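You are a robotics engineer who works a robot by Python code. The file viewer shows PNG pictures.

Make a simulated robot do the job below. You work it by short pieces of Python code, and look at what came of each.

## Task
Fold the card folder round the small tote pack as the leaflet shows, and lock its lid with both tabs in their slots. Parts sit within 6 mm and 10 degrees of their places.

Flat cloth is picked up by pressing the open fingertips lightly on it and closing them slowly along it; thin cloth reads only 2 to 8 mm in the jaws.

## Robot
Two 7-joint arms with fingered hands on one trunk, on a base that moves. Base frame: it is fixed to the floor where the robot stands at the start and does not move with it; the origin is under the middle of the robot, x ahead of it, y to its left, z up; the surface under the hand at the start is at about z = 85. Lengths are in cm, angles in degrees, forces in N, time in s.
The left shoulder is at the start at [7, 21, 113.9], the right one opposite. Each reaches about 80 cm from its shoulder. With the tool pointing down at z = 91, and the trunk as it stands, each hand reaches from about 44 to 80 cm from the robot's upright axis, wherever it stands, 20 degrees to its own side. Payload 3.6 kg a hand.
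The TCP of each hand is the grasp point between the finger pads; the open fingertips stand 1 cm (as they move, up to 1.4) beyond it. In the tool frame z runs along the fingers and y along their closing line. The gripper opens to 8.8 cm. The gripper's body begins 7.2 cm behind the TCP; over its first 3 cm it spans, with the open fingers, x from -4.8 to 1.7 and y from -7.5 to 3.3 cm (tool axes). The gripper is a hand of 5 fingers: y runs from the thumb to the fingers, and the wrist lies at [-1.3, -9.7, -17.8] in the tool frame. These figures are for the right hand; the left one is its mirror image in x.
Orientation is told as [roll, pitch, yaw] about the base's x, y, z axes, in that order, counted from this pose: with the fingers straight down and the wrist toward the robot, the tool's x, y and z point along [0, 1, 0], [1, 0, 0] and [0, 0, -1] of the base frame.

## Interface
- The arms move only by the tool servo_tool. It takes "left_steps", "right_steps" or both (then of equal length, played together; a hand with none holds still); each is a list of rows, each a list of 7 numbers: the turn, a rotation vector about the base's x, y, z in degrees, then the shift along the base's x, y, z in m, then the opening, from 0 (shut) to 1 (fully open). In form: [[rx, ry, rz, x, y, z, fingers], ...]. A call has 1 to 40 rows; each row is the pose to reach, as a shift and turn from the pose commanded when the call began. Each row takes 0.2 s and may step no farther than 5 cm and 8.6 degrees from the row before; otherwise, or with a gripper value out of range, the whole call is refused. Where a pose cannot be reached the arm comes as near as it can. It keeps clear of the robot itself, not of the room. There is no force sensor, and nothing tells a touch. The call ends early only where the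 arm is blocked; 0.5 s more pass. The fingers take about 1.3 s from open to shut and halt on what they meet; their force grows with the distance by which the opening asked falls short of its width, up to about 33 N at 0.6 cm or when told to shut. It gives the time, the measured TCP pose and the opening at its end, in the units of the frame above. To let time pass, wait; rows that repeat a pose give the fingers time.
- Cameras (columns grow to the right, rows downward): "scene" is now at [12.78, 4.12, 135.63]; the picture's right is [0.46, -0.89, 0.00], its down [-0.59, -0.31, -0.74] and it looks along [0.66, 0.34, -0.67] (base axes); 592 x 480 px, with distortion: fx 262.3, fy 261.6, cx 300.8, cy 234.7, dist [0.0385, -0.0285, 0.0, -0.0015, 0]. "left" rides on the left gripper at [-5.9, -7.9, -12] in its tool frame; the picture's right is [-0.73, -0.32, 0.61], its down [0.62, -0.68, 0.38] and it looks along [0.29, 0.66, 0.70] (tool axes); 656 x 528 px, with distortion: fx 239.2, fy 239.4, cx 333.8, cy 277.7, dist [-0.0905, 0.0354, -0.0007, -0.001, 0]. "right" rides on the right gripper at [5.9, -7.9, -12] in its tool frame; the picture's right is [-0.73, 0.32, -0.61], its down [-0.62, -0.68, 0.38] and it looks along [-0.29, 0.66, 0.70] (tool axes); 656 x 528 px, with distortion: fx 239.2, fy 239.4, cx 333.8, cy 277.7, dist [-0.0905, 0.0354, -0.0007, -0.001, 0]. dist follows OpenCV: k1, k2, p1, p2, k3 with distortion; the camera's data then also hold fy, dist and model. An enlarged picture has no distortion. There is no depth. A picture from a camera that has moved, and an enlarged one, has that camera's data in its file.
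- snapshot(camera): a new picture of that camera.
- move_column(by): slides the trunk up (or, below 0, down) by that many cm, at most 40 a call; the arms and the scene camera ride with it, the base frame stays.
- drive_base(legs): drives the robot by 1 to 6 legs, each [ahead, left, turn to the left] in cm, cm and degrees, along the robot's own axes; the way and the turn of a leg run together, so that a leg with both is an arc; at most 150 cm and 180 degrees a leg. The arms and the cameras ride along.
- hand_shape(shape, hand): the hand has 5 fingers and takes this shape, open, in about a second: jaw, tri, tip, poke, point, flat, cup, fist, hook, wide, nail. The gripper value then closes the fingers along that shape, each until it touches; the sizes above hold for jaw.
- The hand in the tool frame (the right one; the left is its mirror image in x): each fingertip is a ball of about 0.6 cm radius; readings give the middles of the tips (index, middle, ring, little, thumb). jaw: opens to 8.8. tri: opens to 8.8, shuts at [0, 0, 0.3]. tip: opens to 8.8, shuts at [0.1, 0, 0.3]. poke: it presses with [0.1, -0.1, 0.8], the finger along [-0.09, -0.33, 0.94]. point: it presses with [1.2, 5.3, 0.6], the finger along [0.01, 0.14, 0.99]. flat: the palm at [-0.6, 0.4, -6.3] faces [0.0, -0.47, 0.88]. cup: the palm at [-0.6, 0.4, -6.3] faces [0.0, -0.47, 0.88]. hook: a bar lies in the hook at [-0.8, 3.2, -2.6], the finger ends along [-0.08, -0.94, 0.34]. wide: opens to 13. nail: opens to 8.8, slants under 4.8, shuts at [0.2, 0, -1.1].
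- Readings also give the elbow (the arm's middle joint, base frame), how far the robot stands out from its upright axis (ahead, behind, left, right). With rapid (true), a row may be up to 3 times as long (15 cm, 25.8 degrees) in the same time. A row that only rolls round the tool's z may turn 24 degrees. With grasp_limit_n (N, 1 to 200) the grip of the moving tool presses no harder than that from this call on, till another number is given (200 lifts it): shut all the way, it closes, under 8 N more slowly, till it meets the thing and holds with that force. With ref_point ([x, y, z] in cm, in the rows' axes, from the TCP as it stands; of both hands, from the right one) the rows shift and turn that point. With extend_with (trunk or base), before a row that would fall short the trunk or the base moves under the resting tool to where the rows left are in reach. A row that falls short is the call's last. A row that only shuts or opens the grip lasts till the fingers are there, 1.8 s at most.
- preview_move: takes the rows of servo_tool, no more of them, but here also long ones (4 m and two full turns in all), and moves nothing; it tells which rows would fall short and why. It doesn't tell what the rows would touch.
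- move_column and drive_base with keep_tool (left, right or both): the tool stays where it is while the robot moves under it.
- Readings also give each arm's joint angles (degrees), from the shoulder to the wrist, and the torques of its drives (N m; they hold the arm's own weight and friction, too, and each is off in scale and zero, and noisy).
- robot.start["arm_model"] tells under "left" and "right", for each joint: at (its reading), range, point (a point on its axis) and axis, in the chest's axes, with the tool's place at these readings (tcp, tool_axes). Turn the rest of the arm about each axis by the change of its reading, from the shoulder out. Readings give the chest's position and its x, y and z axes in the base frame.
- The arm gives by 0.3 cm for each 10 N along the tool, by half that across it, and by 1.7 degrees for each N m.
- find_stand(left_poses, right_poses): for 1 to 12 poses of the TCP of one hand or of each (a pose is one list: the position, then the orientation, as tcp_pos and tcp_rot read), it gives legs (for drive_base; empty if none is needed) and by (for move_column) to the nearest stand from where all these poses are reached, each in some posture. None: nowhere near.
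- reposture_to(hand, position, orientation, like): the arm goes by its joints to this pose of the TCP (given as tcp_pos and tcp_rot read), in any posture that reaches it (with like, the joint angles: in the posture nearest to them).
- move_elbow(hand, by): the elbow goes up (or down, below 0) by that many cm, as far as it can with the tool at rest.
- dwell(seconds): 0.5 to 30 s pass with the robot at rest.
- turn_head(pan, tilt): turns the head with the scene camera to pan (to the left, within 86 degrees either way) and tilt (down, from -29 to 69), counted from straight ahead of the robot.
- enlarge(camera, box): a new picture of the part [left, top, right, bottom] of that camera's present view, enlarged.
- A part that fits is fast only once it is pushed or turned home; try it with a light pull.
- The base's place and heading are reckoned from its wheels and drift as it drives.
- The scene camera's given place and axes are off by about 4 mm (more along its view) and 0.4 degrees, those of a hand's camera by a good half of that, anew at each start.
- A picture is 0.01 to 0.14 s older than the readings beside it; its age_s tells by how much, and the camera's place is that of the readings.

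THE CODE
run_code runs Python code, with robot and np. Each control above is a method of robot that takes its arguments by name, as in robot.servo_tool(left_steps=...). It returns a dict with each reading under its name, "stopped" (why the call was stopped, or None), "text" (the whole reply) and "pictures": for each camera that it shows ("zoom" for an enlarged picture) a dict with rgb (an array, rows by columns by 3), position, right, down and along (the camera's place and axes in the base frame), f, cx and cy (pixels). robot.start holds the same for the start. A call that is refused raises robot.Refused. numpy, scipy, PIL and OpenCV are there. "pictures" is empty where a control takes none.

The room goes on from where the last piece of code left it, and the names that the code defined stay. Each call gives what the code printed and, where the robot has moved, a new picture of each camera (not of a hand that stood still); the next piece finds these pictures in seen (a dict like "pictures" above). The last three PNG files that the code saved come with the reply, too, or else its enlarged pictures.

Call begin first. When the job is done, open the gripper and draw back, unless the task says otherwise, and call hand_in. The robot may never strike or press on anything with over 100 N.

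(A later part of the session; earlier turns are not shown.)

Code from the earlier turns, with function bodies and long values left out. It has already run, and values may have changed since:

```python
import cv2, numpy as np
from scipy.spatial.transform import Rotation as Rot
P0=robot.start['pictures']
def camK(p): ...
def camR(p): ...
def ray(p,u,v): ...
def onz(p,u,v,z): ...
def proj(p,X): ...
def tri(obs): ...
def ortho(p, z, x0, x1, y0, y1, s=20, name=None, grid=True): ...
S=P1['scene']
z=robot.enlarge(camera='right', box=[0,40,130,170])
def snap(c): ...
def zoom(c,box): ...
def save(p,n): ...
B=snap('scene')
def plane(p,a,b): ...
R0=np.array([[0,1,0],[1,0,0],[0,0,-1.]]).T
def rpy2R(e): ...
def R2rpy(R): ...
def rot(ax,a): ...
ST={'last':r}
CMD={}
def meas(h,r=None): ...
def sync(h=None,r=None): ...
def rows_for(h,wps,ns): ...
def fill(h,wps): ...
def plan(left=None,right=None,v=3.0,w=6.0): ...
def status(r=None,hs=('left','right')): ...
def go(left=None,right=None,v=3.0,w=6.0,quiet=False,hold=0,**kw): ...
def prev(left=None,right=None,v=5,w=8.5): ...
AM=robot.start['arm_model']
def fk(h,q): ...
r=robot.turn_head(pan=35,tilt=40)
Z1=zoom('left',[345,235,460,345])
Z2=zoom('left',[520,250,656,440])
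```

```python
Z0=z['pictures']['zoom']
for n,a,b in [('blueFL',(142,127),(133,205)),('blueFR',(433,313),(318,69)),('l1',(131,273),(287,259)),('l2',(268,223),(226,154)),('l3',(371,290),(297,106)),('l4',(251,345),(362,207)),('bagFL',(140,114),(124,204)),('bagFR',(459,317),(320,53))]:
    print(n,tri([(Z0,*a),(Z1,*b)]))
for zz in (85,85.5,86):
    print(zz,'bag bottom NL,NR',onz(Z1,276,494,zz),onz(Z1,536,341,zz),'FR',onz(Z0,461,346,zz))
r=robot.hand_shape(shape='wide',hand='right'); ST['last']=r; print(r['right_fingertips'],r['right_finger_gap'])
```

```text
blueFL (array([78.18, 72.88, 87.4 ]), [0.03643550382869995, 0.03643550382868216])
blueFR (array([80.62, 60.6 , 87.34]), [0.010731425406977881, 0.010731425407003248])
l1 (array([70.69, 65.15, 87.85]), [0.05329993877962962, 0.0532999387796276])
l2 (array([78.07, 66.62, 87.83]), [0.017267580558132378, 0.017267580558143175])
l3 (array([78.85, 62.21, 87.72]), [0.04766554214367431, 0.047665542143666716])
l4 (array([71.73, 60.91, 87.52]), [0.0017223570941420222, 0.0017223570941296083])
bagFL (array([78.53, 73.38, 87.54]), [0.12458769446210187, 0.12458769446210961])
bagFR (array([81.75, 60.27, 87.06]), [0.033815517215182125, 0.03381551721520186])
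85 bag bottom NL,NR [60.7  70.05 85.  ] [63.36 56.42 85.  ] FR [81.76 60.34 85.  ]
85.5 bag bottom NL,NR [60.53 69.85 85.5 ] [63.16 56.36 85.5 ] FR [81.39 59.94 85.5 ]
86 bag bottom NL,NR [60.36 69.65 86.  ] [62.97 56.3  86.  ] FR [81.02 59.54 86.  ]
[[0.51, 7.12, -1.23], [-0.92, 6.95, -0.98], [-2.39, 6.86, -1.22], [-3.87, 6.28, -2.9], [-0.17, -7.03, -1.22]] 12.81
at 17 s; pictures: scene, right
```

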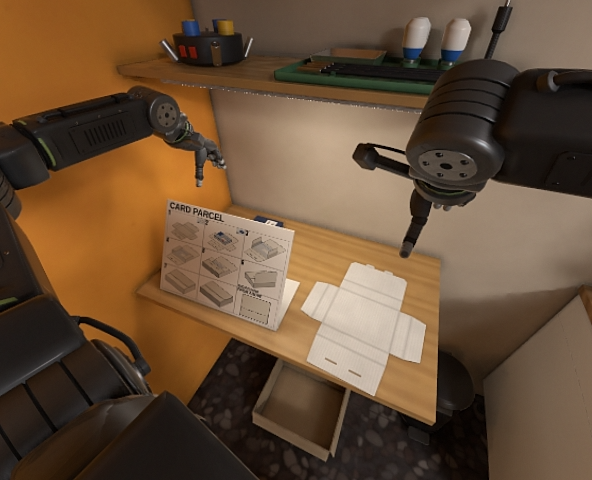

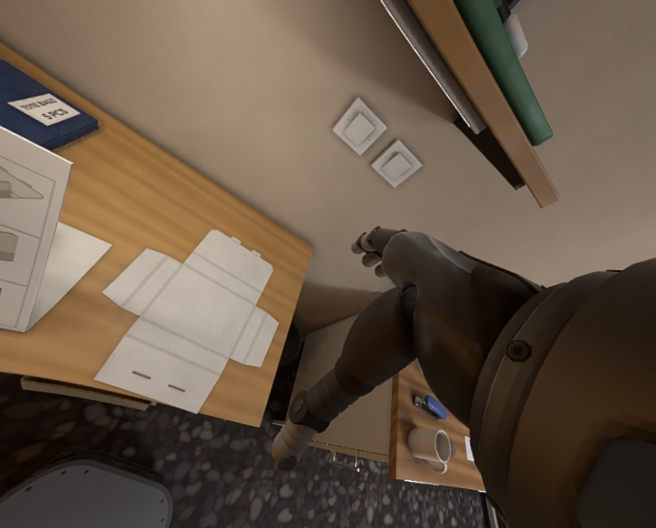

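```python
go(left=[([36,38,135],[0,0,0])],v=3)
r=robot.hand_shape(shape='jaw',hand='right'); ST['last']=r
r=robot.move_column(by=-17); sync(r=r)
go(right=[([62,2,100],[0,0,20])],v=3)
r=robot.turn_head(pan=15,tilt=45)
```

```text
left pos [ 35.77  37.92 134.87] rot [0.4, 0.1, 0.0] gap 8.77 err [-0.23 -0.08 -0.13] aerr [ 0.4  0.1 -0. ] 
    elbow [-0.94, 48.1, 146.01] q [44.6, 119.6, -18.2, 127.0, 109.2, -66.0, 25.8]
right pos [62.16  2.2  99.83] rot [0.2, 0.0, 19.8] gap 8.11 err [ 0.16  0.2  -0.17] aerr [ 0.19  0.07 -0.2 ] 
    elbow [36.47, -25.92, 124.26] q [106.2, 13.7, -113.1, 79.1, 79.1, -49.0, 54.9]
at 27 s; pictures: scene, right, left
```

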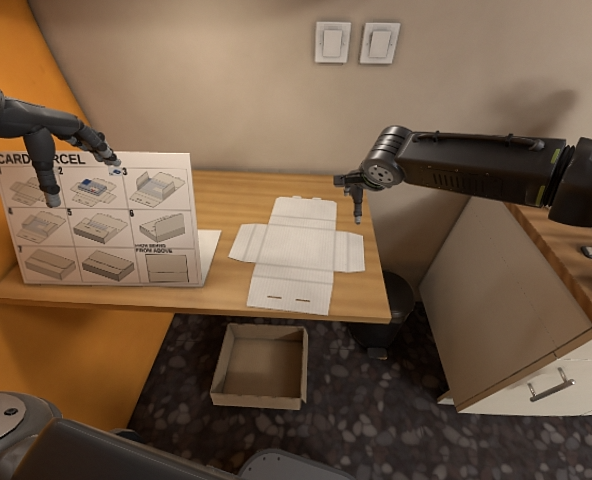

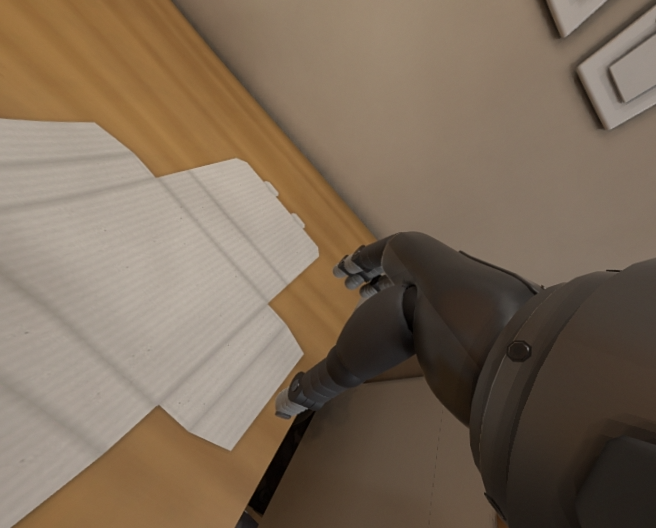

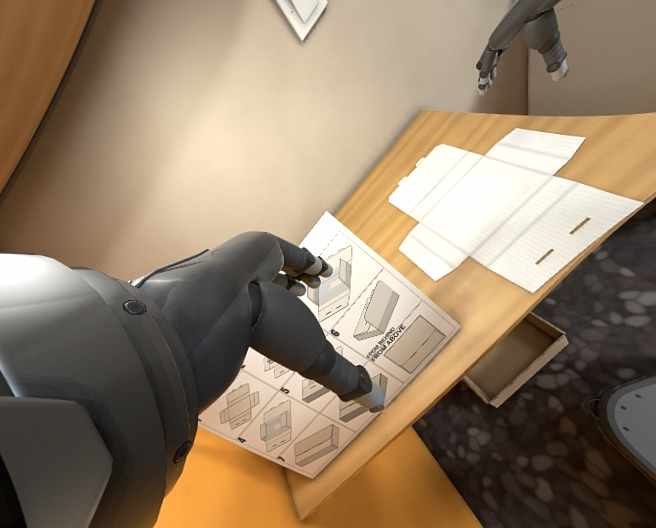

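```python
P2=dict(seen)
Za=zoom('right',[225,150,335,265]); save(Za,'a1.png')
Zb=zoom('right',[140,290,320,460]); save(Zb,'a2.png')
Zc=zoom('left',[375,130,480,225]); save(Zc,'a3.png')
```

```text
at 31 s; pictures: a1.png, a2.png, a3.png
```

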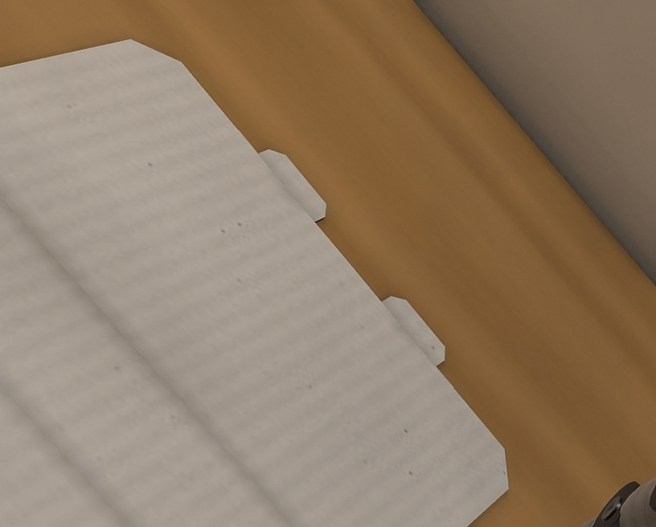

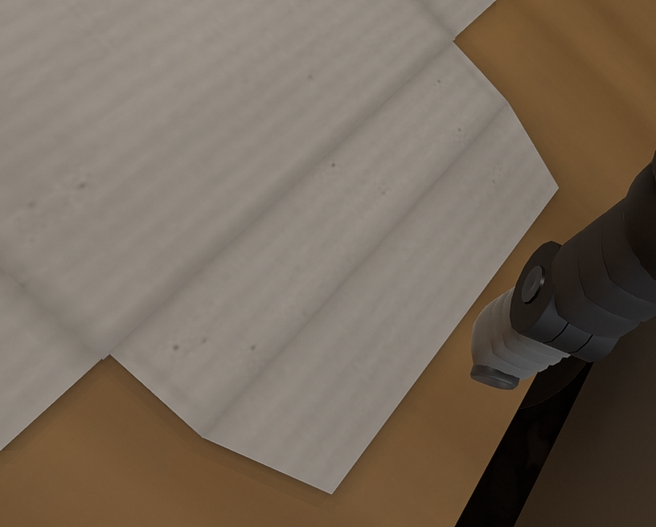

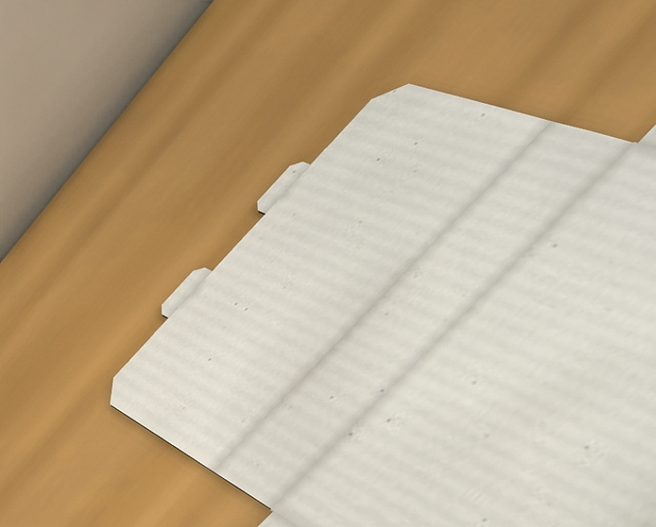

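```python
for n,a,b in [('lidL1',(131,40),(110,405)),('lidL2',(182,63),(114,377)),('lidR2',(504,447),(371,99)),('lidR1',(509,488),(408,84)),('tabLb1',(259,153),(168,318)),('tabLb2',(316,221),(212,270)),('tabLt1',(286,154),(162,302)),('tabLt2',(326,204),(193,269)),('tabRb1',(382,301),(266,213)),('tabRb2',(438,366),(311,164)),('tabRt1',(406,299),(257,203)),('tabRt2',(445,348),(290,165))]:
    print(n,*tri([(Za,*a),(Zc,*b)]))
Zd=zoom('left',[470,110,610,225]); save(Zd,'a1.png')
Ze=zoom('left',[390,190,560,310]); save(Ze,'a2.png')
Zf=zoom('left',[510,170,656,300]); save(Zf,'a3.png')
```

```text
lidL1 [78.03 27.02 84.75] [0.10706972125985234, 0.10706972125986104]
lidL2 [79.35 25.93 84.8 ] [0.11388778979106515, 0.11388778979106581]
lidR2 [81.62  8.73 84.78] [0.1463702514179821, 0.14637025141795715]
lidR1 [80.71  7.35 84.66] [0.150038723530648, 0.15003872353065145]
tabLb1 [79.97 22.12 84.73] [0.1115178084693912, 0.11151780846940391]
tabLb2 [80.3 19.1 84.8] [0.123250177649543, 0.12325017764953952]
tabLt1 [80.89 21.77 84.96] [0.1460286928798323, 0.14602869287980577]
tabLt2 [81.23 19.62 84.86] [0.16245953181792328, 0.1624595318179568]
tabRb1 [80.74 15.53 84.77] [0.12064496850839872, 0.1206449685083971]
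tabRb2 [81.26 12.53 84.69] [0.11185357965645587, 0.11185357965644467]
tabRt1 [81.94 15.33 84.66] [0.10073773453546586, 0.10073773453548213]
tabRt2 [82.22 13.07 84.69] [0.16839848744165514, 0.16839848744165725]
at 34 s; pictures: a1.png, a2.png, a3.png
```

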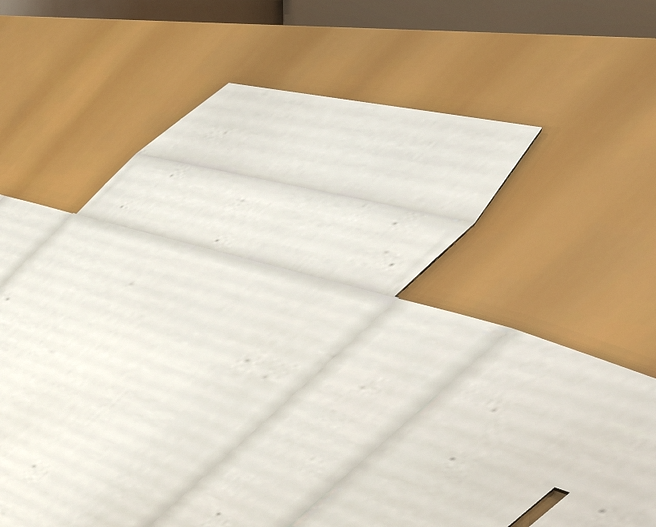

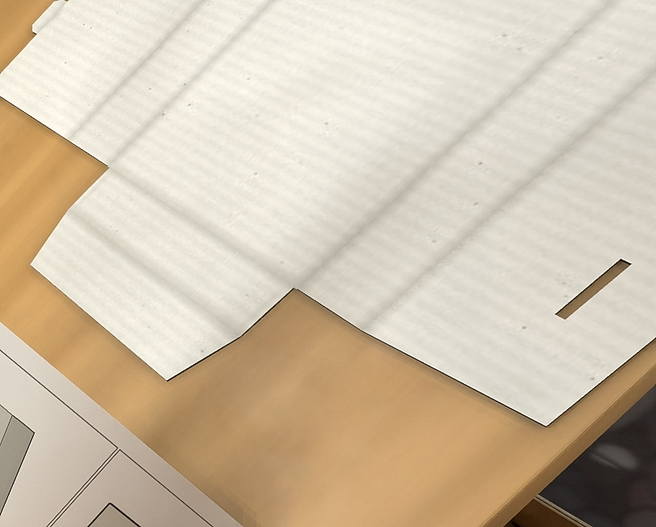

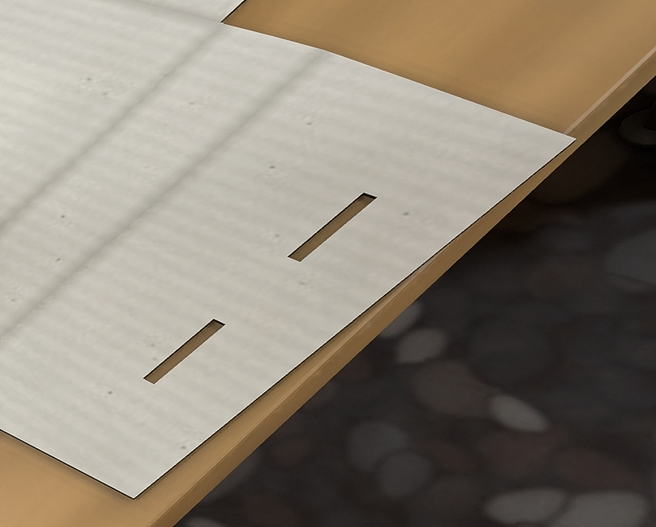

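```python
for n,a,b in [('sideR tip near',(333,493),(541,127)),('sideR tip far',(558,187),(229,83)),('R crease near',(203,436),(475,222)),('R crease far',(509,103),(139,153)),('base NR',(108,355),(396,296)),('base FR',(454,40),(76,213))]:
    print(n,*tri([(Zb,*a),(Zd,*b)]))
zc=84.85
pts={'NR':onz(Zd,396,296,zc),'FR':onz(Zd,76,213,zc),'NL':onz(Ze,296,289,zc),'FL':onz(Ze,108,166,zc),
'Rc_n':onz(Zd,475,222,zc),'Rc_f':onz(Zd,139,153,zc),'Rt_n':onz(Zd,541,127,zc),'Rt_f':onz(Zd,229,83,zc),
'Lc_n':onz(Ze,240,337,zc),'Lc_f':onz(Ze,69,211,zc),'Lt_n':onz(Ze,167,379,zc),'Lt_f':onz(Ze,31,265,zc),
'Nc_l':onz(Ze,364,330,zc),'Nc_r':onz(Zf,325,50,zc),'Nt_l':onz(Zf,134,497,zc),'Nt_r':onz(Zf,575,139,zc),
'sL1':onz(Zf,143,378,zc),'sL2':onz(Zf,154,384,zc),'sL3':onz(Zf,225,324,zc),'sL4':onz(Zf,214,319,zc),
'sR1':onz(Zf,288,256,zc),'sR2':onz(Zf,299,262,zc),'sR3':onz(Zf,377,197,zc),'sR4':onz(Zf,365,193,zc),
'Fc_l':onz(Zc,216,473,zc),'Fc_r':onz(Zc,552,121,zc),'FL2':onz(Zc,271,510,zc),'FR2':onz(Zc,637,142,zc),
'lidL1':onz(Zc,110,405,zc),'lidL2':onz(Zc,114,377,zc),'lidR2':onz(Zc,371,99,zc),'lidR1':onz(Zc,408,84,zc),
'tLb1':onz(Zc,168,318,zc),'tLb2':onz(Zc,212,270,zc),'tLt1':onz(Zc,162,302,zc),'tLt2':onz(Zc,193,269,zc),
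'tRb1':onz(Zc,266,213,zc),'tRb2':onz(Zc,311,164,zc),'tRt1':onz(Zc,257,203,zc),'tRt2':onz(Zc,290,165,zc)}
c=(pts['NR']+pts['FR']+pts['NL']+pts['FL'])/4
ey=(pts['NL']+pts['FL']-pts['NR']-pts['FR']);ey/=np.linalg.norm(ey);ex=np.cross(ey,[0,0,1])
print(c,np.degrees(np.arctan2(ex[1],ex[0])))
for k,p in pts.items(): print(k,np.array([(p-c)@ex,(p-c)@ey]))
```

```text
sideR tip near [55.66 -3.52 85.32] [0.12245613665811024, 0.12245613665810305]
sideR tip far [67.82 -1.96 85.15] [0.1629464944417536, 0.16294649444175893]
R crease near [54.16  0.4  85.2 ] [0.11899956311704421, 0.1189995631170318]
R crease far [68.41  2.1  84.89] [0.13632189244335946, 0.13632189244338708]
base NR [53.65  3.87 85.15] [0.1391111216995159, 0.13911112169950524]
base FR [68.07  5.68 84.89] [0.15658122438429634, 0.15658122438428526]
[59.82 14.6  84.85] 7.438035007271574
NR [-7.25 -9.97]
FR [ 7.25 -9.94]
NL [-7.37  9.97]
FL [7.37 9.93]
Rc_n [ -7.2  -13.53]
Rc_f [  7.09 -13.53]
Rt_n [ -6.15 -17.73]
Rt_f [  6.21 -17.69]
Lc_n [-7.23 13.57]
Lc_f [ 7.04 13.58]
Lt_n [-6.17 17.64]
Lt_f [ 6.13 17.7 ]
Nc_l [-11.31   9.85]
Nc_r [-11.22  -9.9 ]
Nt_l [-19.39   9.05]
Nt_r [-19.4  -9.1]
sL1 [-16.3    4.93]
sL2 [-16.74   4.94]
sL3 [-16.72   1.64]
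sL4 [-16.32   1.65]
sR1 [-16.3  -1.7]
sR2 [-16.72  -1.64]
sR3 [-16.73  -4.97]
sR4 [-16.35  -4.96]
Fc_l [11.22  9.93]
Fc_r [11.44 -9.87]
FL2 [7.33 9.98]
FR2 [ 7.27 -9.92]
lidL1 [19.71  9.97]
lidL2 [20.94  8.7 ]
lidR2 [21.   -8.66]
lidR1 [19.78 -9.83]
tLb1 [20.98  4.86]
tLb2 [21.01  1.8 ]
tLt1 [22.16  4.3 ]
tLt2 [22.13  2.16]
tRb1 [20.95 -1.79]
tRb2 [20.98 -4.78]
tRt1 [21.96 -2.08]
tRt2 [22.08 -4.39]
at 34 s; pictures: none, as the robot has not moved
```

```python
TH=11.5
RT=rot([0,0,1],TH)
def T(a,b,z): return RT@np.array([a,b,z],float)
def toT(p): return np.array(p,float)@RT
def tips(h,r=None):
    r=r or ST['last']; p,R=meas(h,r); return p+np.array(r[h+'_fingertips'])@R.T
go(right=[([59.8,15.5,95],[0,0,7.4]),([59.8,15.5,87.2],)],v=2)
for zz in [86.6,86.3,86.1,85.9,85.7,85.5]:
    r=go(right=[([59.8,15.5,zz],)],quiet=True)
    print(zz,r['right_tcp_pos'],r['right_tcp_rot'],tips('right')[:,2],r['right_joint torques'])
    if r['right_tcp_pos'][2]-zz>0.2: break
```

```text
right pos [59.91 15.53 87.02] rot [-0.2, 0.2, 7.3] gap 8.11 err [ 0.11  0.03 -0.18] aerr [-0.22  0.17 -0.1 ] 
    elbow [35.62, -12.03, 110.56] q [78.2, -11.6, -96.0, 52.7, 48.0, -63.6, 69.5]
86.6 [59.77, 15.43, 86.52] [-0.2, 0.2, 7.3] [86.39 86.2  86.56 88.08 86.43] [14.97, -1.92, 3.85, 0.67, -0.53, 0.01, -0.07]
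86.3 [59.7, 15.34, 86.33] [-0.2, 0.2, 7.3] [86.2  86.01 86.37 87.89 86.24] [15.13, -2.15, 3.8, 0.23, -0.51, 0.14, -0.07]
86.1 [59.76, 15.38, 86.24] [-0.2, 0.1, 7.3] [86.12 85.92 86.29 87.8  86.14] [14.22, -2.98, 3.45, 0.33, -0.34, 0.17, -0.07]
85.9 [59.76, 15.37, 86.25] [-0.3, -0.3, 7.3] [86.16 85.91 86.34 87.85 86.17] [12.75, -2.73, 2.92, 0.14, -0.09, 0.14, -0.08]
at 44 s; pictures: scene, right
```

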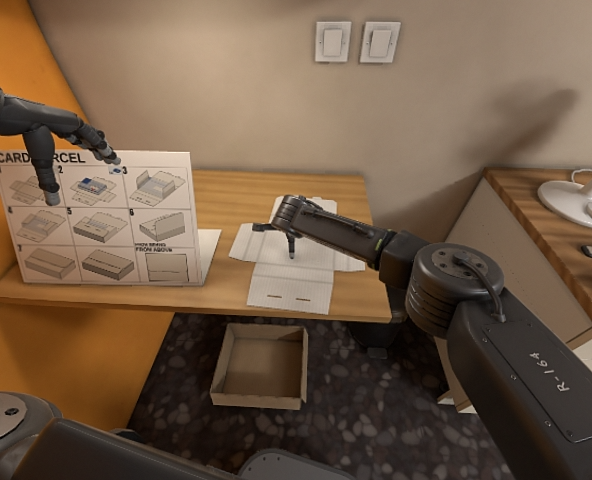

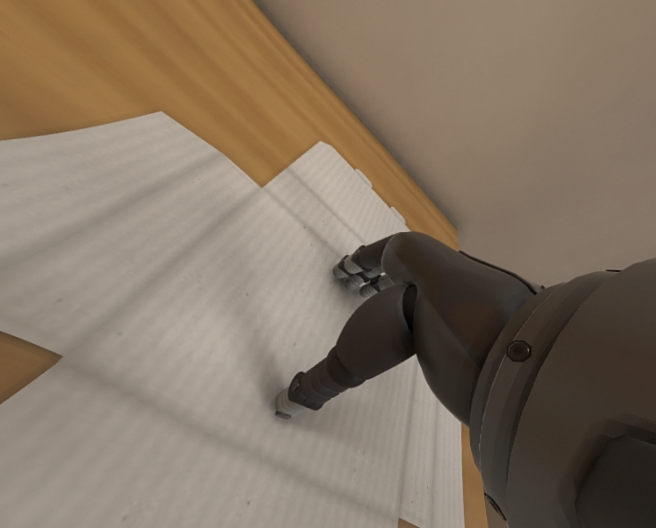

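```python
Rp=rot([0,0,1],7.4)@rot([0,1,0],-1.2)@R0
r=go(right=[([59.8,15.5,85.7],Rp)]); print(tips('right')[:,2],r['right_joint torques'])
c0=np.array([59.82,14.6,0]); c1=T(52,-5,0); dR=rot([0,0,1],11.5-7.44)
p1=c1+dR@(np.array([59.8,15.5,85.7])-c0)
r=go(right=[(p1,dR@Rp)],v=0.8); print(tips('right')[:,2],r['right_joint torques'])
```

```text
right pos [59.75 15.65 86.01] rot [-0.2, -1.7, 7.2] gap 8.11 err [-0.05  0.15  0.31] aerr [-0.13 -0.52 -0.21] 
    elbow [35.07, -12.1, 108.98] q [74.9, -11.4, -94.4, 53.0, 42.0, -63.2, 70.9]
[86.05 85.83 86.22 87.72 85.74] [11.32, -1.81, 2.47, 0.79, 0.16, 0.05, -0.1]
right pos [51.79  6.39 86.15] rot [0.3, -1.1, 11.3] gap 7.52 err [-0.08  0.03  0.45] aerr [ 0.27  0.16 -0.15] 
    elbow [36.15, -25.53, 108.45] q [74.0, 13.5, -95.5, 95.3, 35.5, -73.1, 81.0]
[86.14 85.92 86.28 87.78 85.93] [10.53, -0.05, 2.14, 1.28, 0.48, -0.47, -0.32]
at 51 s; pictures: scene, right
```

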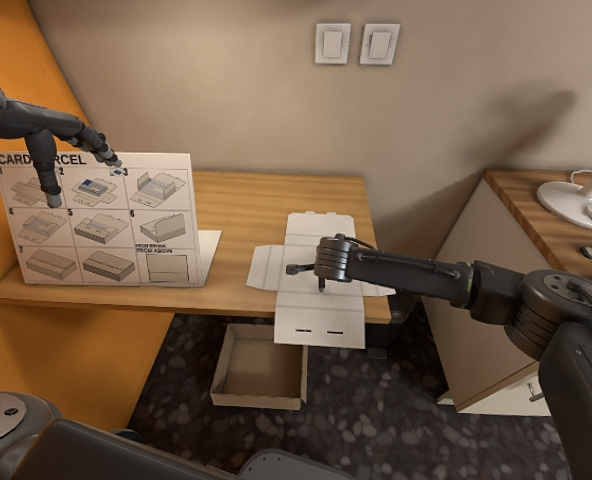

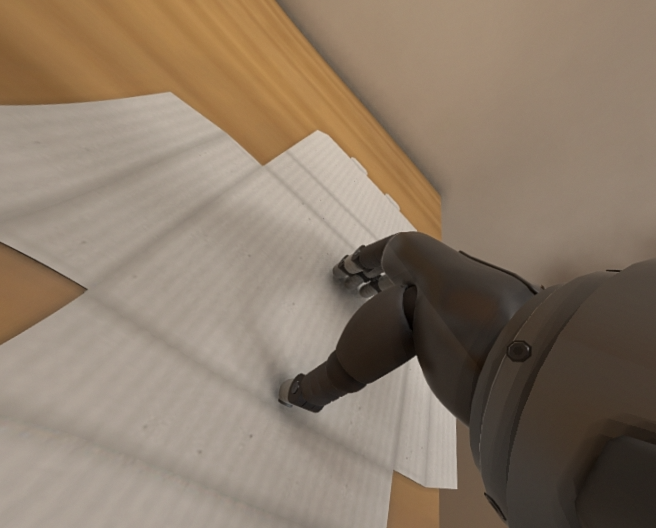

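```python
p,R,g=CMD['right']
go(right=[(p+[0,0,3],None,1.0),([48,-8,108],[0,0,10])],v=3)
Sn=snap('scene'); Rn=snap('right')
for zz in (0,10,14,20,30):
    print(zz,'box',toT(onz(Sn,212,405,zz)),toT(onz(Sn,300,410,zz)),'base',onz(Sn,290,450,zz),onz(Sn,248,457,zz),onz(Sn,352,476,zz))
print('box top NR',toT(tri([(Sn,306,402),(B,251,366),(P0['scene'],328,426)])[0]))
r=robot.turn_head(pan=-85,tilt=35); save(snap('scene'),'a1.png')
r=robot.turn_head(pan=85,tilt=20); save(snap('scene'),'a2.png')
r=robot.turn_head(pan=0,tilt=55)
```

```text
right pos [ 47.85  -7.99 108.01] rot [0.3, 0.1, 9.8] gap 8.6 err [-0.15  0.01  0.01] aerr [ 0.28  0.15 -0.2 ] 
    elbow [28.8, -38.73, 129.26] q [121.3, 40.0, -107.5, 122.0, 75.7, -68.5, 76.8]
0 box [40.9  40.93  0.  ] [41.26  1.49  0.  ] base [25.82 10.    0.  ] [19.41 25.59  0.  ] [ 24.38 -15.39   0.  ]
10 box [38.91 37.94 10.  ] [39.25  1.35 10.  ] base [24.91  9.44 10.  ] [18.96 23.91 10.  ] [ 23.57 -14.12  10.  ]
14 box [38.12 36.75 14.  ] [38.44  1.29 14.  ] base [24.54  9.21 14.  ] [18.78 23.23 14.  ] [ 23.25 -13.61  14.  ]
20 box [36.92 34.95 20.  ] [37.23  1.21 20.  ] base [23.99  8.88 20.  ] [18.51 22.22 20.  ] [ 22.76 -12.84  20.  ]
30 box [34.93 31.96 30.  ] [35.21  1.07 30.  ] base [23.08  8.32 30.  ] [18.05 20.53 30.  ] [ 21.95 -11.56  30.  ]
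box top NR [44.24 -1.44  1.93]
at 63 s; pictures: scene, right, a1.png, a2.png
```

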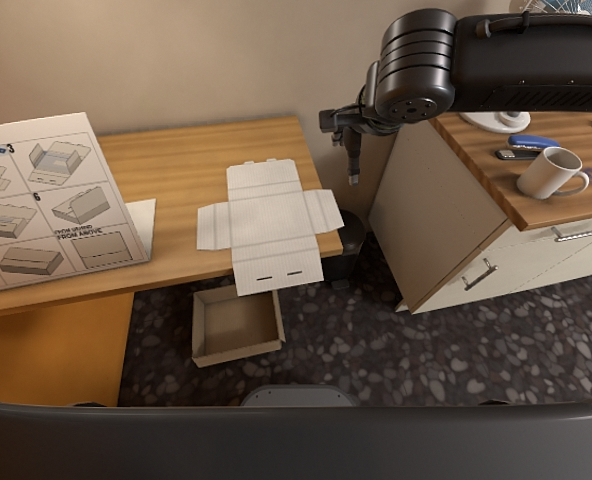

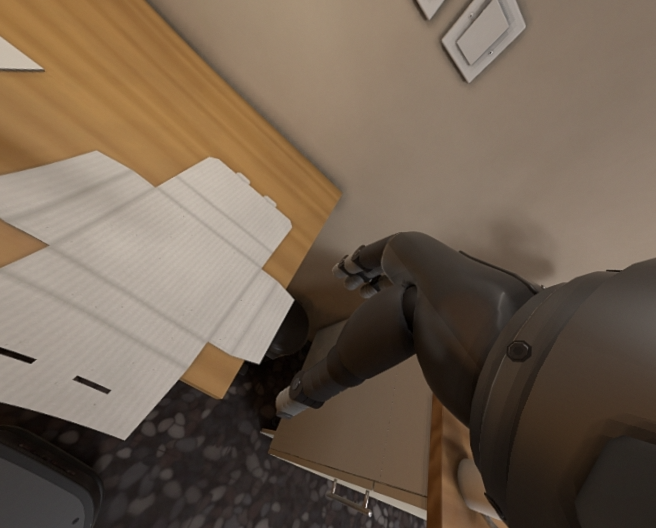

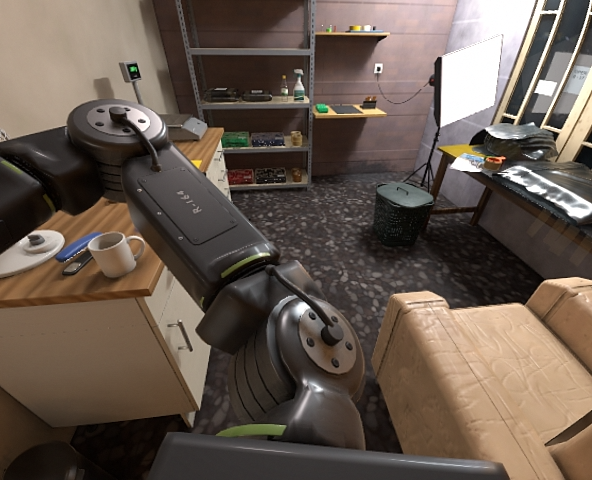

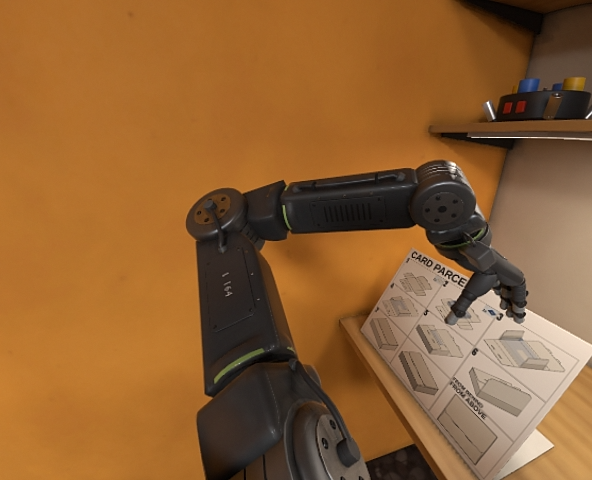

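```python
from scipy.optimize import least_squares
def chest(r=None):
    r=r or ST['last']; return np.array(r['chest position'],float), np.array(r['chest axes'],float).T
def chest_at(Tx,Ty,hd,z):
    Rz=rot([0,0,1],TH+hd); return T(Tx,Ty,z)+Rz@np.array([0.35,0.4,0]), Rz
def ik(h,p,R,ch,q0,wq=0.002,elbow=None):
    c,Rc=ch; rg=np.array(AM[h]['range'])
    def f(q):
        pp,RR,pts,_=fk(h,q)
        e=[*(c+Rc@pp-p),*(Rot.from_matrix(Rc@RR@R.T).as_rotvec()*30),*(wq*(q-q0))]
        if elbow is not None: e+=list(0.01*(c+Rc@pts[3]-elbow))
        return np.array(e)
    s=least_squares(f,np.clip(q0,rg[:,0]+2.1,rg[:,1]-2.1),bounds=(rg[:,0]+2,rg[:,1]-2),max_nfev=60)
    return s.x,np.linalg.norm(s.fun[:6])
def body(h,q,ch):
    c,Rc=ch; pp,RR,pts,_=fk(h,q); W=pts@Rc.T+c; P=c+Rc@pp; R=Rc@RR; sx=1 if h=='right' else -1
    out=[]
    for a,b,rad in [(W[1],W[3],6.0),(W[3],W[4],5.5),(W[4],W[5],4.8)]:
        for t in np.linspace(0,1,8): out.append((a+(b-a)*t,rad))
    for v,rad in [([-1.3,-6,-12],4),([-1.3,-2,-7.5],4),([5.9,-7.9,-12.5],3),([-1.3,3,-4],3)]:
        out.append((P+R@(np.array(v)*[sx,1,1]),rad))
    return out
def d_leaf(P):
    t=toT(P); a=np.array([47,85.]); b=np.array([61,112.5]); x=np.array([t[0],t[2]])
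    s=np.clip((x-a)@(b-a)/((b-a)@(b-a)),0,1); d=np.linalg.norm(x-(a+s*(b-a))); dy=max(0,24.5-t[1],t[1]-68)
    return np.hypot(d,dy)
def clear(h,q,ch):
    bb=body(h,q,ch)
    lf=min(d_leaf(P)-rad for P,rad in bb); wall=min(96.3-toT(P)[0]-rad for P,rad in bb)
    tb=min([P[2]-85-rad for P,rad in bb[:24] if toT(P)[0]>36 and toT(P)[1]>-23]+[99])
    return np.array([lf,wall,tb])
def Rt(yaw,pitch=0,roll=0):
    # yaw from the desk's axis; pitch>0 tips the fingers forward (away from the wrist); roll about the heading
    return rot([0,0,1],TH+yaw)@rot([0,1,0],-pitch)@rot([1,0,0],roll)@R0
print(toT([70.8,64.8,0]))
res=[]
for Tx,Ty in [(8,0),(8,8),(8,15),(10,-8)]:
  for hd in (35,50,65):
    for zc_ in (108,116):
      ch=chest_at(Tx,Ty,hd,zc_)
      for yaw,pitch in [(50,0),(70,0),(50,20),(70,20)]:
        q,e=ik('right',T(82,47,88.7),Rt(yaw,pitch),ch,np.array([75,10,-95,50,40,-50,60.]),elbow=T(65,5,112))
        if e<0.3: res.append((Tx,Ty,hd,zc_,yaw,pitch,q.round(),clear('right',q,ch)))
for x in sorted(res,key=lambda x:-x[-1][0])[:20]: print(x)
```

```text
[82.3  49.38  0.  ]
(8, 8, 65, 108, 70, 20, array([ 72.,  63., -71.,  57., 100., -33., -22.]), array([ 8.04,  9.58, 12.29]))
(8, 15, 65, 108, 70, 20, array([ 69.,  76., -74.,  70., 107., -29., -24.]), array([ 7.75,  9.58, 12.29]))
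(8, 15, 50, 108, 70, 20, array([ 74.,  48., -71.,  55., 100., -36., -27.]), array([ 7.02,  9.58, 11.7 ]))
(8, 15, 65, 116, 70, 20, array([ 45.,  69., -53.,  64., 108., -26., -34.]), array([ 6.19,  9.58, 12.29]))
(8, 8, 65, 116, 70, 20, array([ 56.,  56., -56.,  50., 101., -29., -34.]), array([ 6.04,  9.59, 12.29]))
(8, 8, 65, 108, 50, 20, array([  89.,   65., -100.,   70.,   58.,  -29.,   43.]), array([ 5.78,  9.37, 12.29]))
(8, 15, 65, 108, 50, 20, array([ 87.,  78., -97.,  82.,  56., -29.,  42.]), array([ 5.78,  9.37, 12.29]))
(8, 15, 50, 108, 50, 20, array([  90.,   51., -102.,   68.,   62.,  -27.,   39.]), array([ 5.04,  9.37, 12.29]))
(8, 15, 50, 116, 70, 20, array([ 62.,  43., -59.,  47., 100., -33., -39.]), array([ 4.76,  9.59, 12.29]))
(8, 0, 65, 108, 50, 20, array([ 86.,  47., -95.,  47.,  67., -28.,  32.]), array([ 4.74,  9.37, 12.29]))
(8, 0, 65, 108, 70, 20, array([ 76.,  40., -58.,  26.,  95., -39., -36.]), array([ 4.72,  9.59, 11.59]))
(8, 8, 50, 108, 70, 20, array([ 77.,  30., -61.,  30.,  96., -40., -38.]), array([ 4.36,  9.59, 11.36]))
(8, 8, 50, 108, 50, 20, array([ 86.,  36., -96.,  50.,  69., -28.,  29.]), array([ 4.35,  9.37, 12.29]))
(8, 8, 65, 116, 50, 20, array([ 75.,  61., -94.,  64.,  47., -22.,  52.]), array([ 4.23,  9.37, 12.29]))
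(8, 15, 65, 116, 50, 20, array([ 72.,  74., -92.,  77.,  41., -21.,  57.]), array([ 4.07,  9.37, 12.29]))
(8, 15, 50, 116, 50, 20, array([ 78.,  48., -97.,  62.,  52., -20.,  45.]), array([ 3.5 ,  9.37, 12.29]))
(8, 15, 65, 108, 70, 0, array([ 81.,  65., -78.,  55.,  96., -56., -19.]), array([ 2.96,  9.05, 15.16]))
(8, 15, 65, 108, 50, 0, array([ 87.,  67., -89.,  65.,  80., -52.,  16.]), array([ 2.88,  8.38, 16.29]))
(8, 15, 35, 108, 50, 20, array([ 84.,  21., -91.,  43.,  77., -28.,  14.]), array([ 2.63,  9.38, 12.29]))
(8, 0, 65, 116, 50, 20, array([ 75.,  42., -89.,  37.,  66., -20.,  29.]), array([ 2.57,  9.38, 12.29]))
at 63 s; pictures: none, as the robot has not moved
```

```python
prev(left=[([36,24,116],[0,-10,-30])])
prev(right=[([38,-36,108],[0,0,-5])])
go(left=[([36,24,116],[0,-10,-30])],right=[([38,-36,108],[0,0,-5])],v=3)
r=robot.move_elbow(hand='left',by=-15); sync(r=r); status(); print(r['stands out'])
```

```text
every row is in reach
left fingertips at the last pose, as now bent (base frame): [[40.2, 21.2, 116.5], [41.0, 22.4, 116.5], [41.6, 23.6, 116.7], [41.9, 25.0, 118.3], [32.0, 26.5, 114.9]]
every row is in reach
right fingertips at the last pose, as now bent (base frame): [[43.0, -36.0, 107.8], [42.8, -37.4, 107.6], [42.7, -38.8, 108.0], [42.4, -40.1, 109.6], [33.0, -35.6, 107.9]]
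left pos [ 36.23  24.03 115.95] rot [0.0, -10.2, -30.0] gap 8.77 err [ 0.23  0.03 -0.05] aerr [-0.1  -0.17  0.  ] 
    elbow [5.04, 50.97, 125.02] q [38.0, 103.8, -6.9, 140.6, 105.9, -55.9, 21.7]
right pos [ 38.02 -36.   107.94] rot [0.2, 0.1, -4.9] gap 8.6 err [ 0.02  0.   -0.06] aerr [0.21 0.08 0.1 ] 
    elbow [4.81, -51.88, 116.51] q [115.4, 99.7, -93.7, 136.8, 78.0, -80.1, 42.5]
left pos [ 36.23  24.05 115.97] rot [0.0, -10.2, -30.0] gap 8.77 err [0. 0. 0.] aerr [0. 0. 0.] 
    elbow [8.6, 51.41, 119.52] q [55.9, 91.5, -18.5, 140.0, 101.2, -69.1, 25.0]
right pos [ 38.03 -36.04 107.99] rot [0.2, 0.1, -4.9] gap 8.6 err [0. 0. 0.] aerr [0. 0. 0.] 
    elbow [5.29, -51.59, 116.2] q [115.1, 99.3, -92.3, 136.4, 78.8, -80.7, 42.3]
[44.4, 26.7, 58.4, 58.3]
at 69 s; pictures: scene, right, left
```

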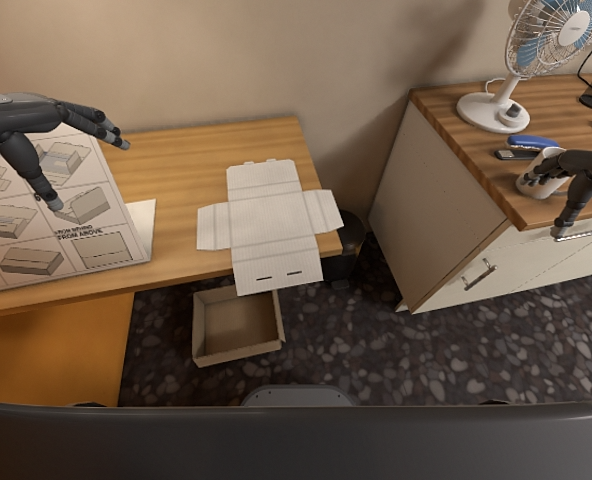

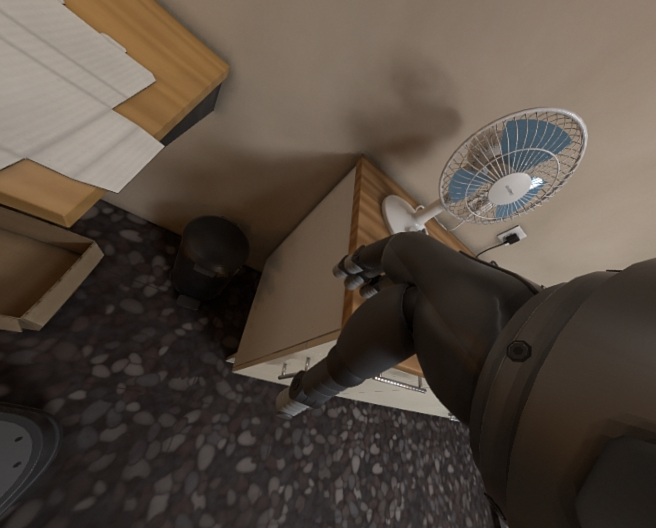

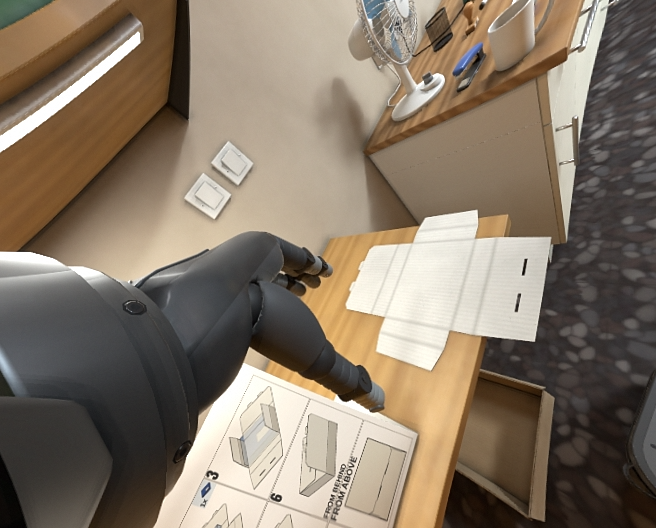

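```python
r=robot.drive_base(legs=[[0,0,40]]); sync(r=r); print(r['stopped'],r['robot x, y, heading'])
r=robot.turn_head(pan=86,tilt=25); save(snap('scene'),'a1.png')
r=robot.turn_head(pan=-20,tilt=45); ST['last']=r; status()
```

```text
None [0.12, 0.04, 40.9]
left pos [ 11.85  41.81 115.91] rot [0.0, -10.2, 10.6] gap 8.77 err [ 0.    0.02 -0.01] aerr [ 0.   0.  -0.1] 
    elbow [-27.17, 44.94, 119.37] q [56.0, 91.4, -18.5, 140.0, 101.2, -69.2, 25.0]
right pos [ 52.37  -2.61 108.02] rot [0.2, 0.1, 35.7] gap 8.6 err [-0.02 -0.02  0.  ] aerr [ 0.  -0.  -0.1] 
    elbow [37.5, -35.92, 116.06] q [115.1, 99.3, -92.3, 136.4, 78.9, -80.7, 42.3]
at 76 s; pictures: scene, right, left, a1.png
```

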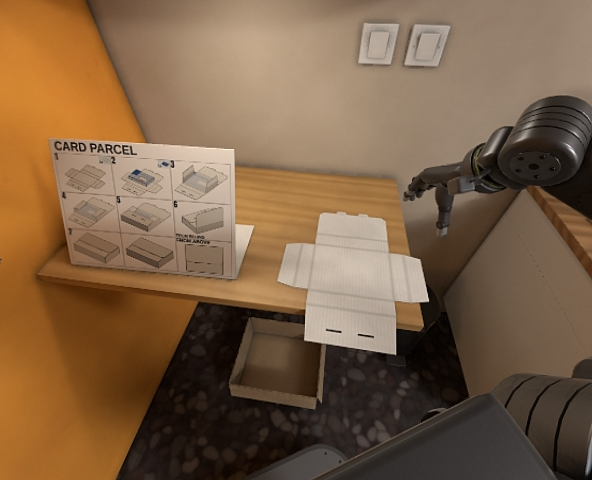

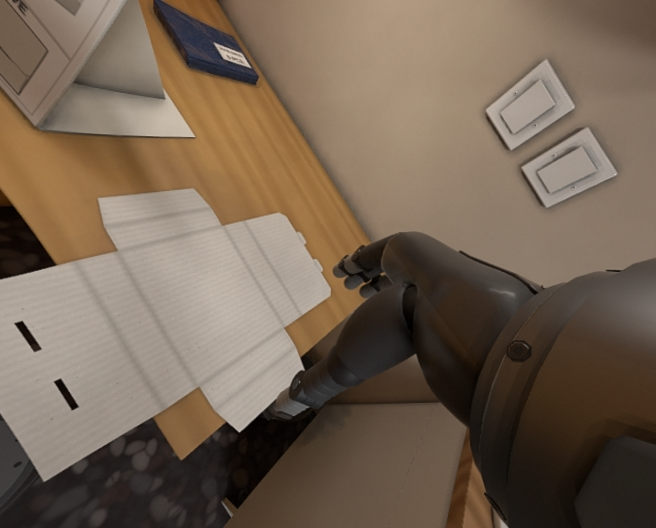

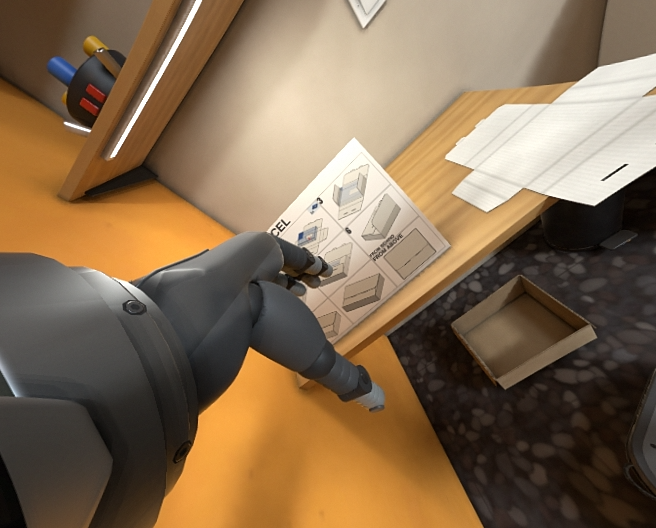

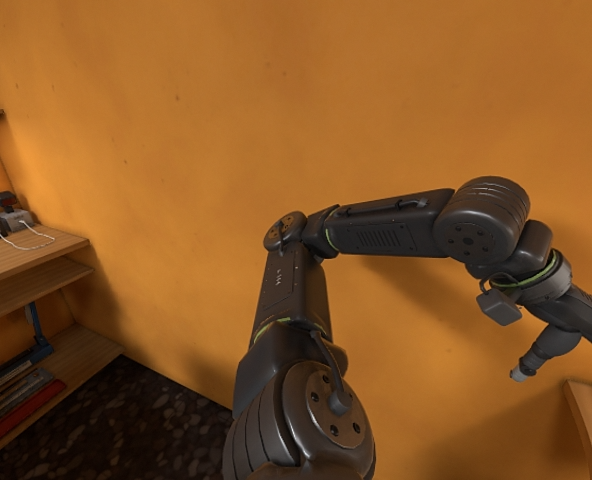

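```python
def drive_to(Tx,Ty,hd,keep=None,turn_first=False):
    x,y,h=ST['last']['robot x, y, heading']; t=T(Tx,Ty,0); d=t-[x,y,0]; dh=TH+hd-h
    if turn_first:
        l=rot([0,0,1],-(h+dh))@d; legs=[[0,0,dh],[l[0],l[1],0]]
    else:
        l=rot([0,0,1],-h)@d; legs=[[l[0],l[1],0],[0,0,dh]]
    legs=[[float(a) for a in L] for L in legs if np.abs(L).max()>0.6]
    kw={'keep_tool':keep} if keep else {}
    r=robot.drive_base(legs=legs,**kw); sync(r=r)
    x,y,h=r['robot x, y, heading']; print('drive',r['stopped'],toT([x,y,0]),h-TH)
    return r
def column(by,keep=None):
    kw={'keep_tool':keep} if keep else {}
    r=robot.move_column(by=by,**kw); sync(r=r); print('column',r['stopped'],r['chest position']); return r
def clr(h):
    return clear(h,np.array(ST['last'][h+'_joint angles']),chest())
go(right=[(T(64,2,103),Rt(45,12))],v=3)
r=drive_to(7,12,63,keep='right'); status(); print(clr('right'))
r=column(-6,keep='right'); status(); print(clr('right'))
r=robot.turn_head(pan=-40,tilt=40); ST['last']=r
```

```text
right pos [ 62.36  14.63 102.85] rot [0.1, -11.9, 56.6] gap 8.6 err [ 0.04 -0.09 -0.15] aerr [-0.03  0.14  0.12] 
    elbow [46.33, -25.24, 119.19] q [103.1, 71.8, -103.2, 108.8, 70.9, -43.2, 30.9]
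drive None [ 6.78 11.88  0.  ] 53.900000000000006
left pos [ -2.47  56.02 115.86] rot [0.1, -10.2, 35.5] gap 8.77 err [0. 0. 0.] aerr [0. 0. 0.] 
    elbow [-38.99, 42.6, 119.24] q [55.7, 91.3, -18.1, 139.9, 101.3, -69.3, 25.0]
right pos [ 62.27  15.54 102.97] rot [0.0, -12.3, 57.1] gap 8.6 err [0. 0. 0.] aerr [0. 0. 0.] 
    elbow [36.98, -17.58, 111.64] q [104.6, 140.9, -90.6, 129.7, 89.9, -54.6, -4.0]
[19.61 26.63 22.05]
column None [4.27, 13.18, 111.08]
left pos [ -2.5   55.96 110.  ] rot [0.1, -10.4, 35.4] gap 8.77 err [0. 0. 0.] aerr [0. 0. 0.] 
    elbow [-39.28, 42.3, 113.01] q [55.9, 91.3, -18.3, 140.0, 101.2, -69.3, 25.1]
right pos [ 62.27  15.57 102.99] rot [0.0, -12.2, 57.1] gap 8.6 err [0. 0. 0.] aerr [0. 0. 0.] 
    elbow [38.75, -17.01, 107.14] q [102.8, 137.1, -78.0, 127.9, 96.3, -62.8, -0.9]
[19.58 26.81 18.68]
at 88 s; pictures: scene, right, left
```

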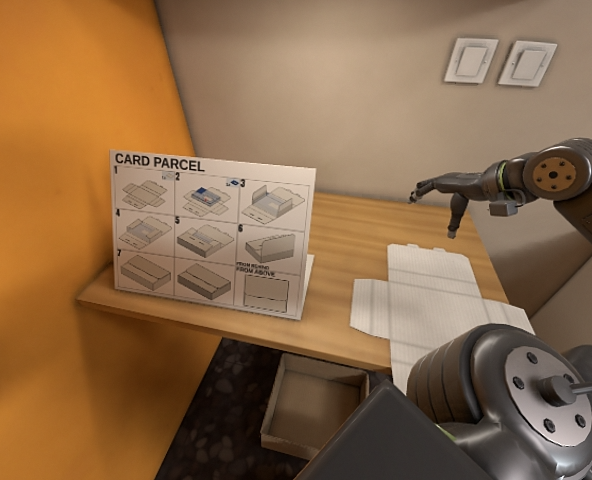

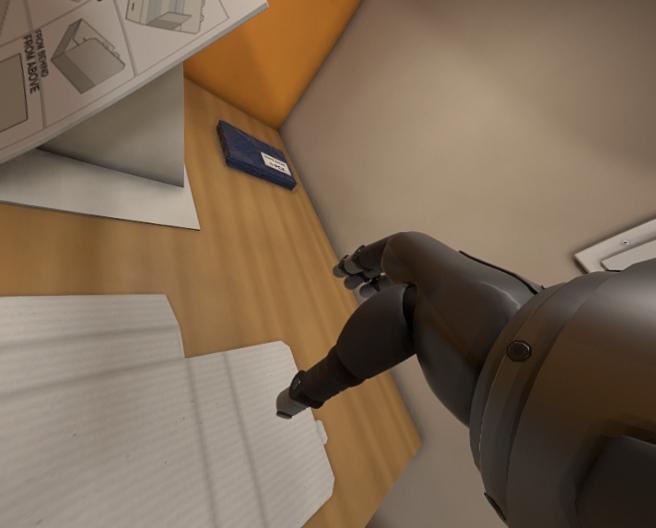

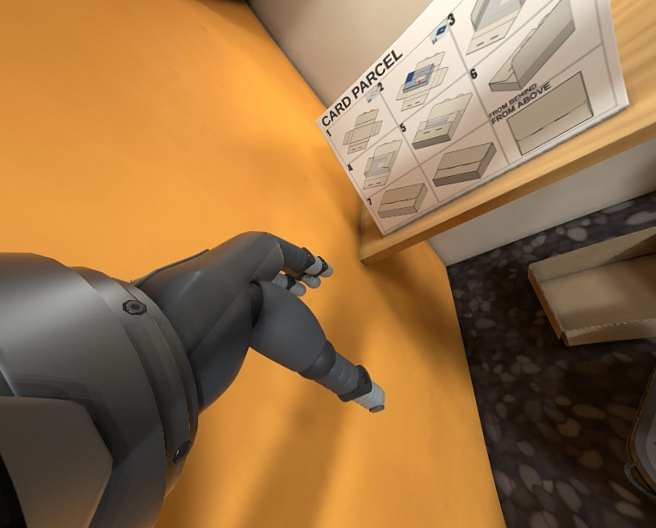

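```python
Sx=seen['scene']
print('table near-left',toT(onz(Sx,78,296,85)),' leaflet BR',toT(onz(Sx,301,319,85.3)),'foot',toT(onz(seen['right'],199,229,85.2)))
go(right=[(T(78,16,97),Rt(62,12))],v=3); print(clr('right'))
q=np.array(ST['last']['right_joint angles'])
for t in [T(80,30,93),T(80.2,45,93),T(80.2,45,88)]:
    q,e=ik('right',t,Rt(65,12),chest(),q); print(q,e,clear('right',q,chest()))
prev(right=[(T(80.2,45,93),Rt(65,12)),(T(80.2,45,88),)])
```

```text
table near-left [41.51 74.43 85.  ]  leaflet BR [47.35 25.38 85.3 ] foot [65.41 25.44 85.2 ]
right pos [73.32 31.16 96.85] rot [0.1, -12.1, 73.5] gap 8.6 err [ 0.08 -0.07 -0.15] aerr [0.12 0.07 0.02] 
    elbow [52.8, -4.77, 110.24] q [101.2, 101.7, -96.7, 93.9, 104.5, -47.6, -21.8]
[14.38 13.05 19.08]
[  94.47   78.69 -100.48   81.35  102.72  -35.99  -14.65] 0.0003186165192181925 [ 9.4  11.23 18.57]
[  92.24   52.26 -100.41   58.45  102.67  -34.77   -9.33] 0.0006751425019570656 [ 4.25 11.03 18.57]
[ 86.07  50.96 -99.77  56.13 104.57 -29.56 -12.42] 0.00022357371067790045 [ 5.23 11.03 13.57]
every row is in reach
right fingertips at the last pose, as now bent (base frame): [[70.3, 65.0, 88.8], [71.7, 64.7, 88.6], [73.0, 64.3, 89.0], [74.2, 63.5, 90.5], [68.5, 55.3, 86.8]]
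at 90 s; pictures: scene, right
```

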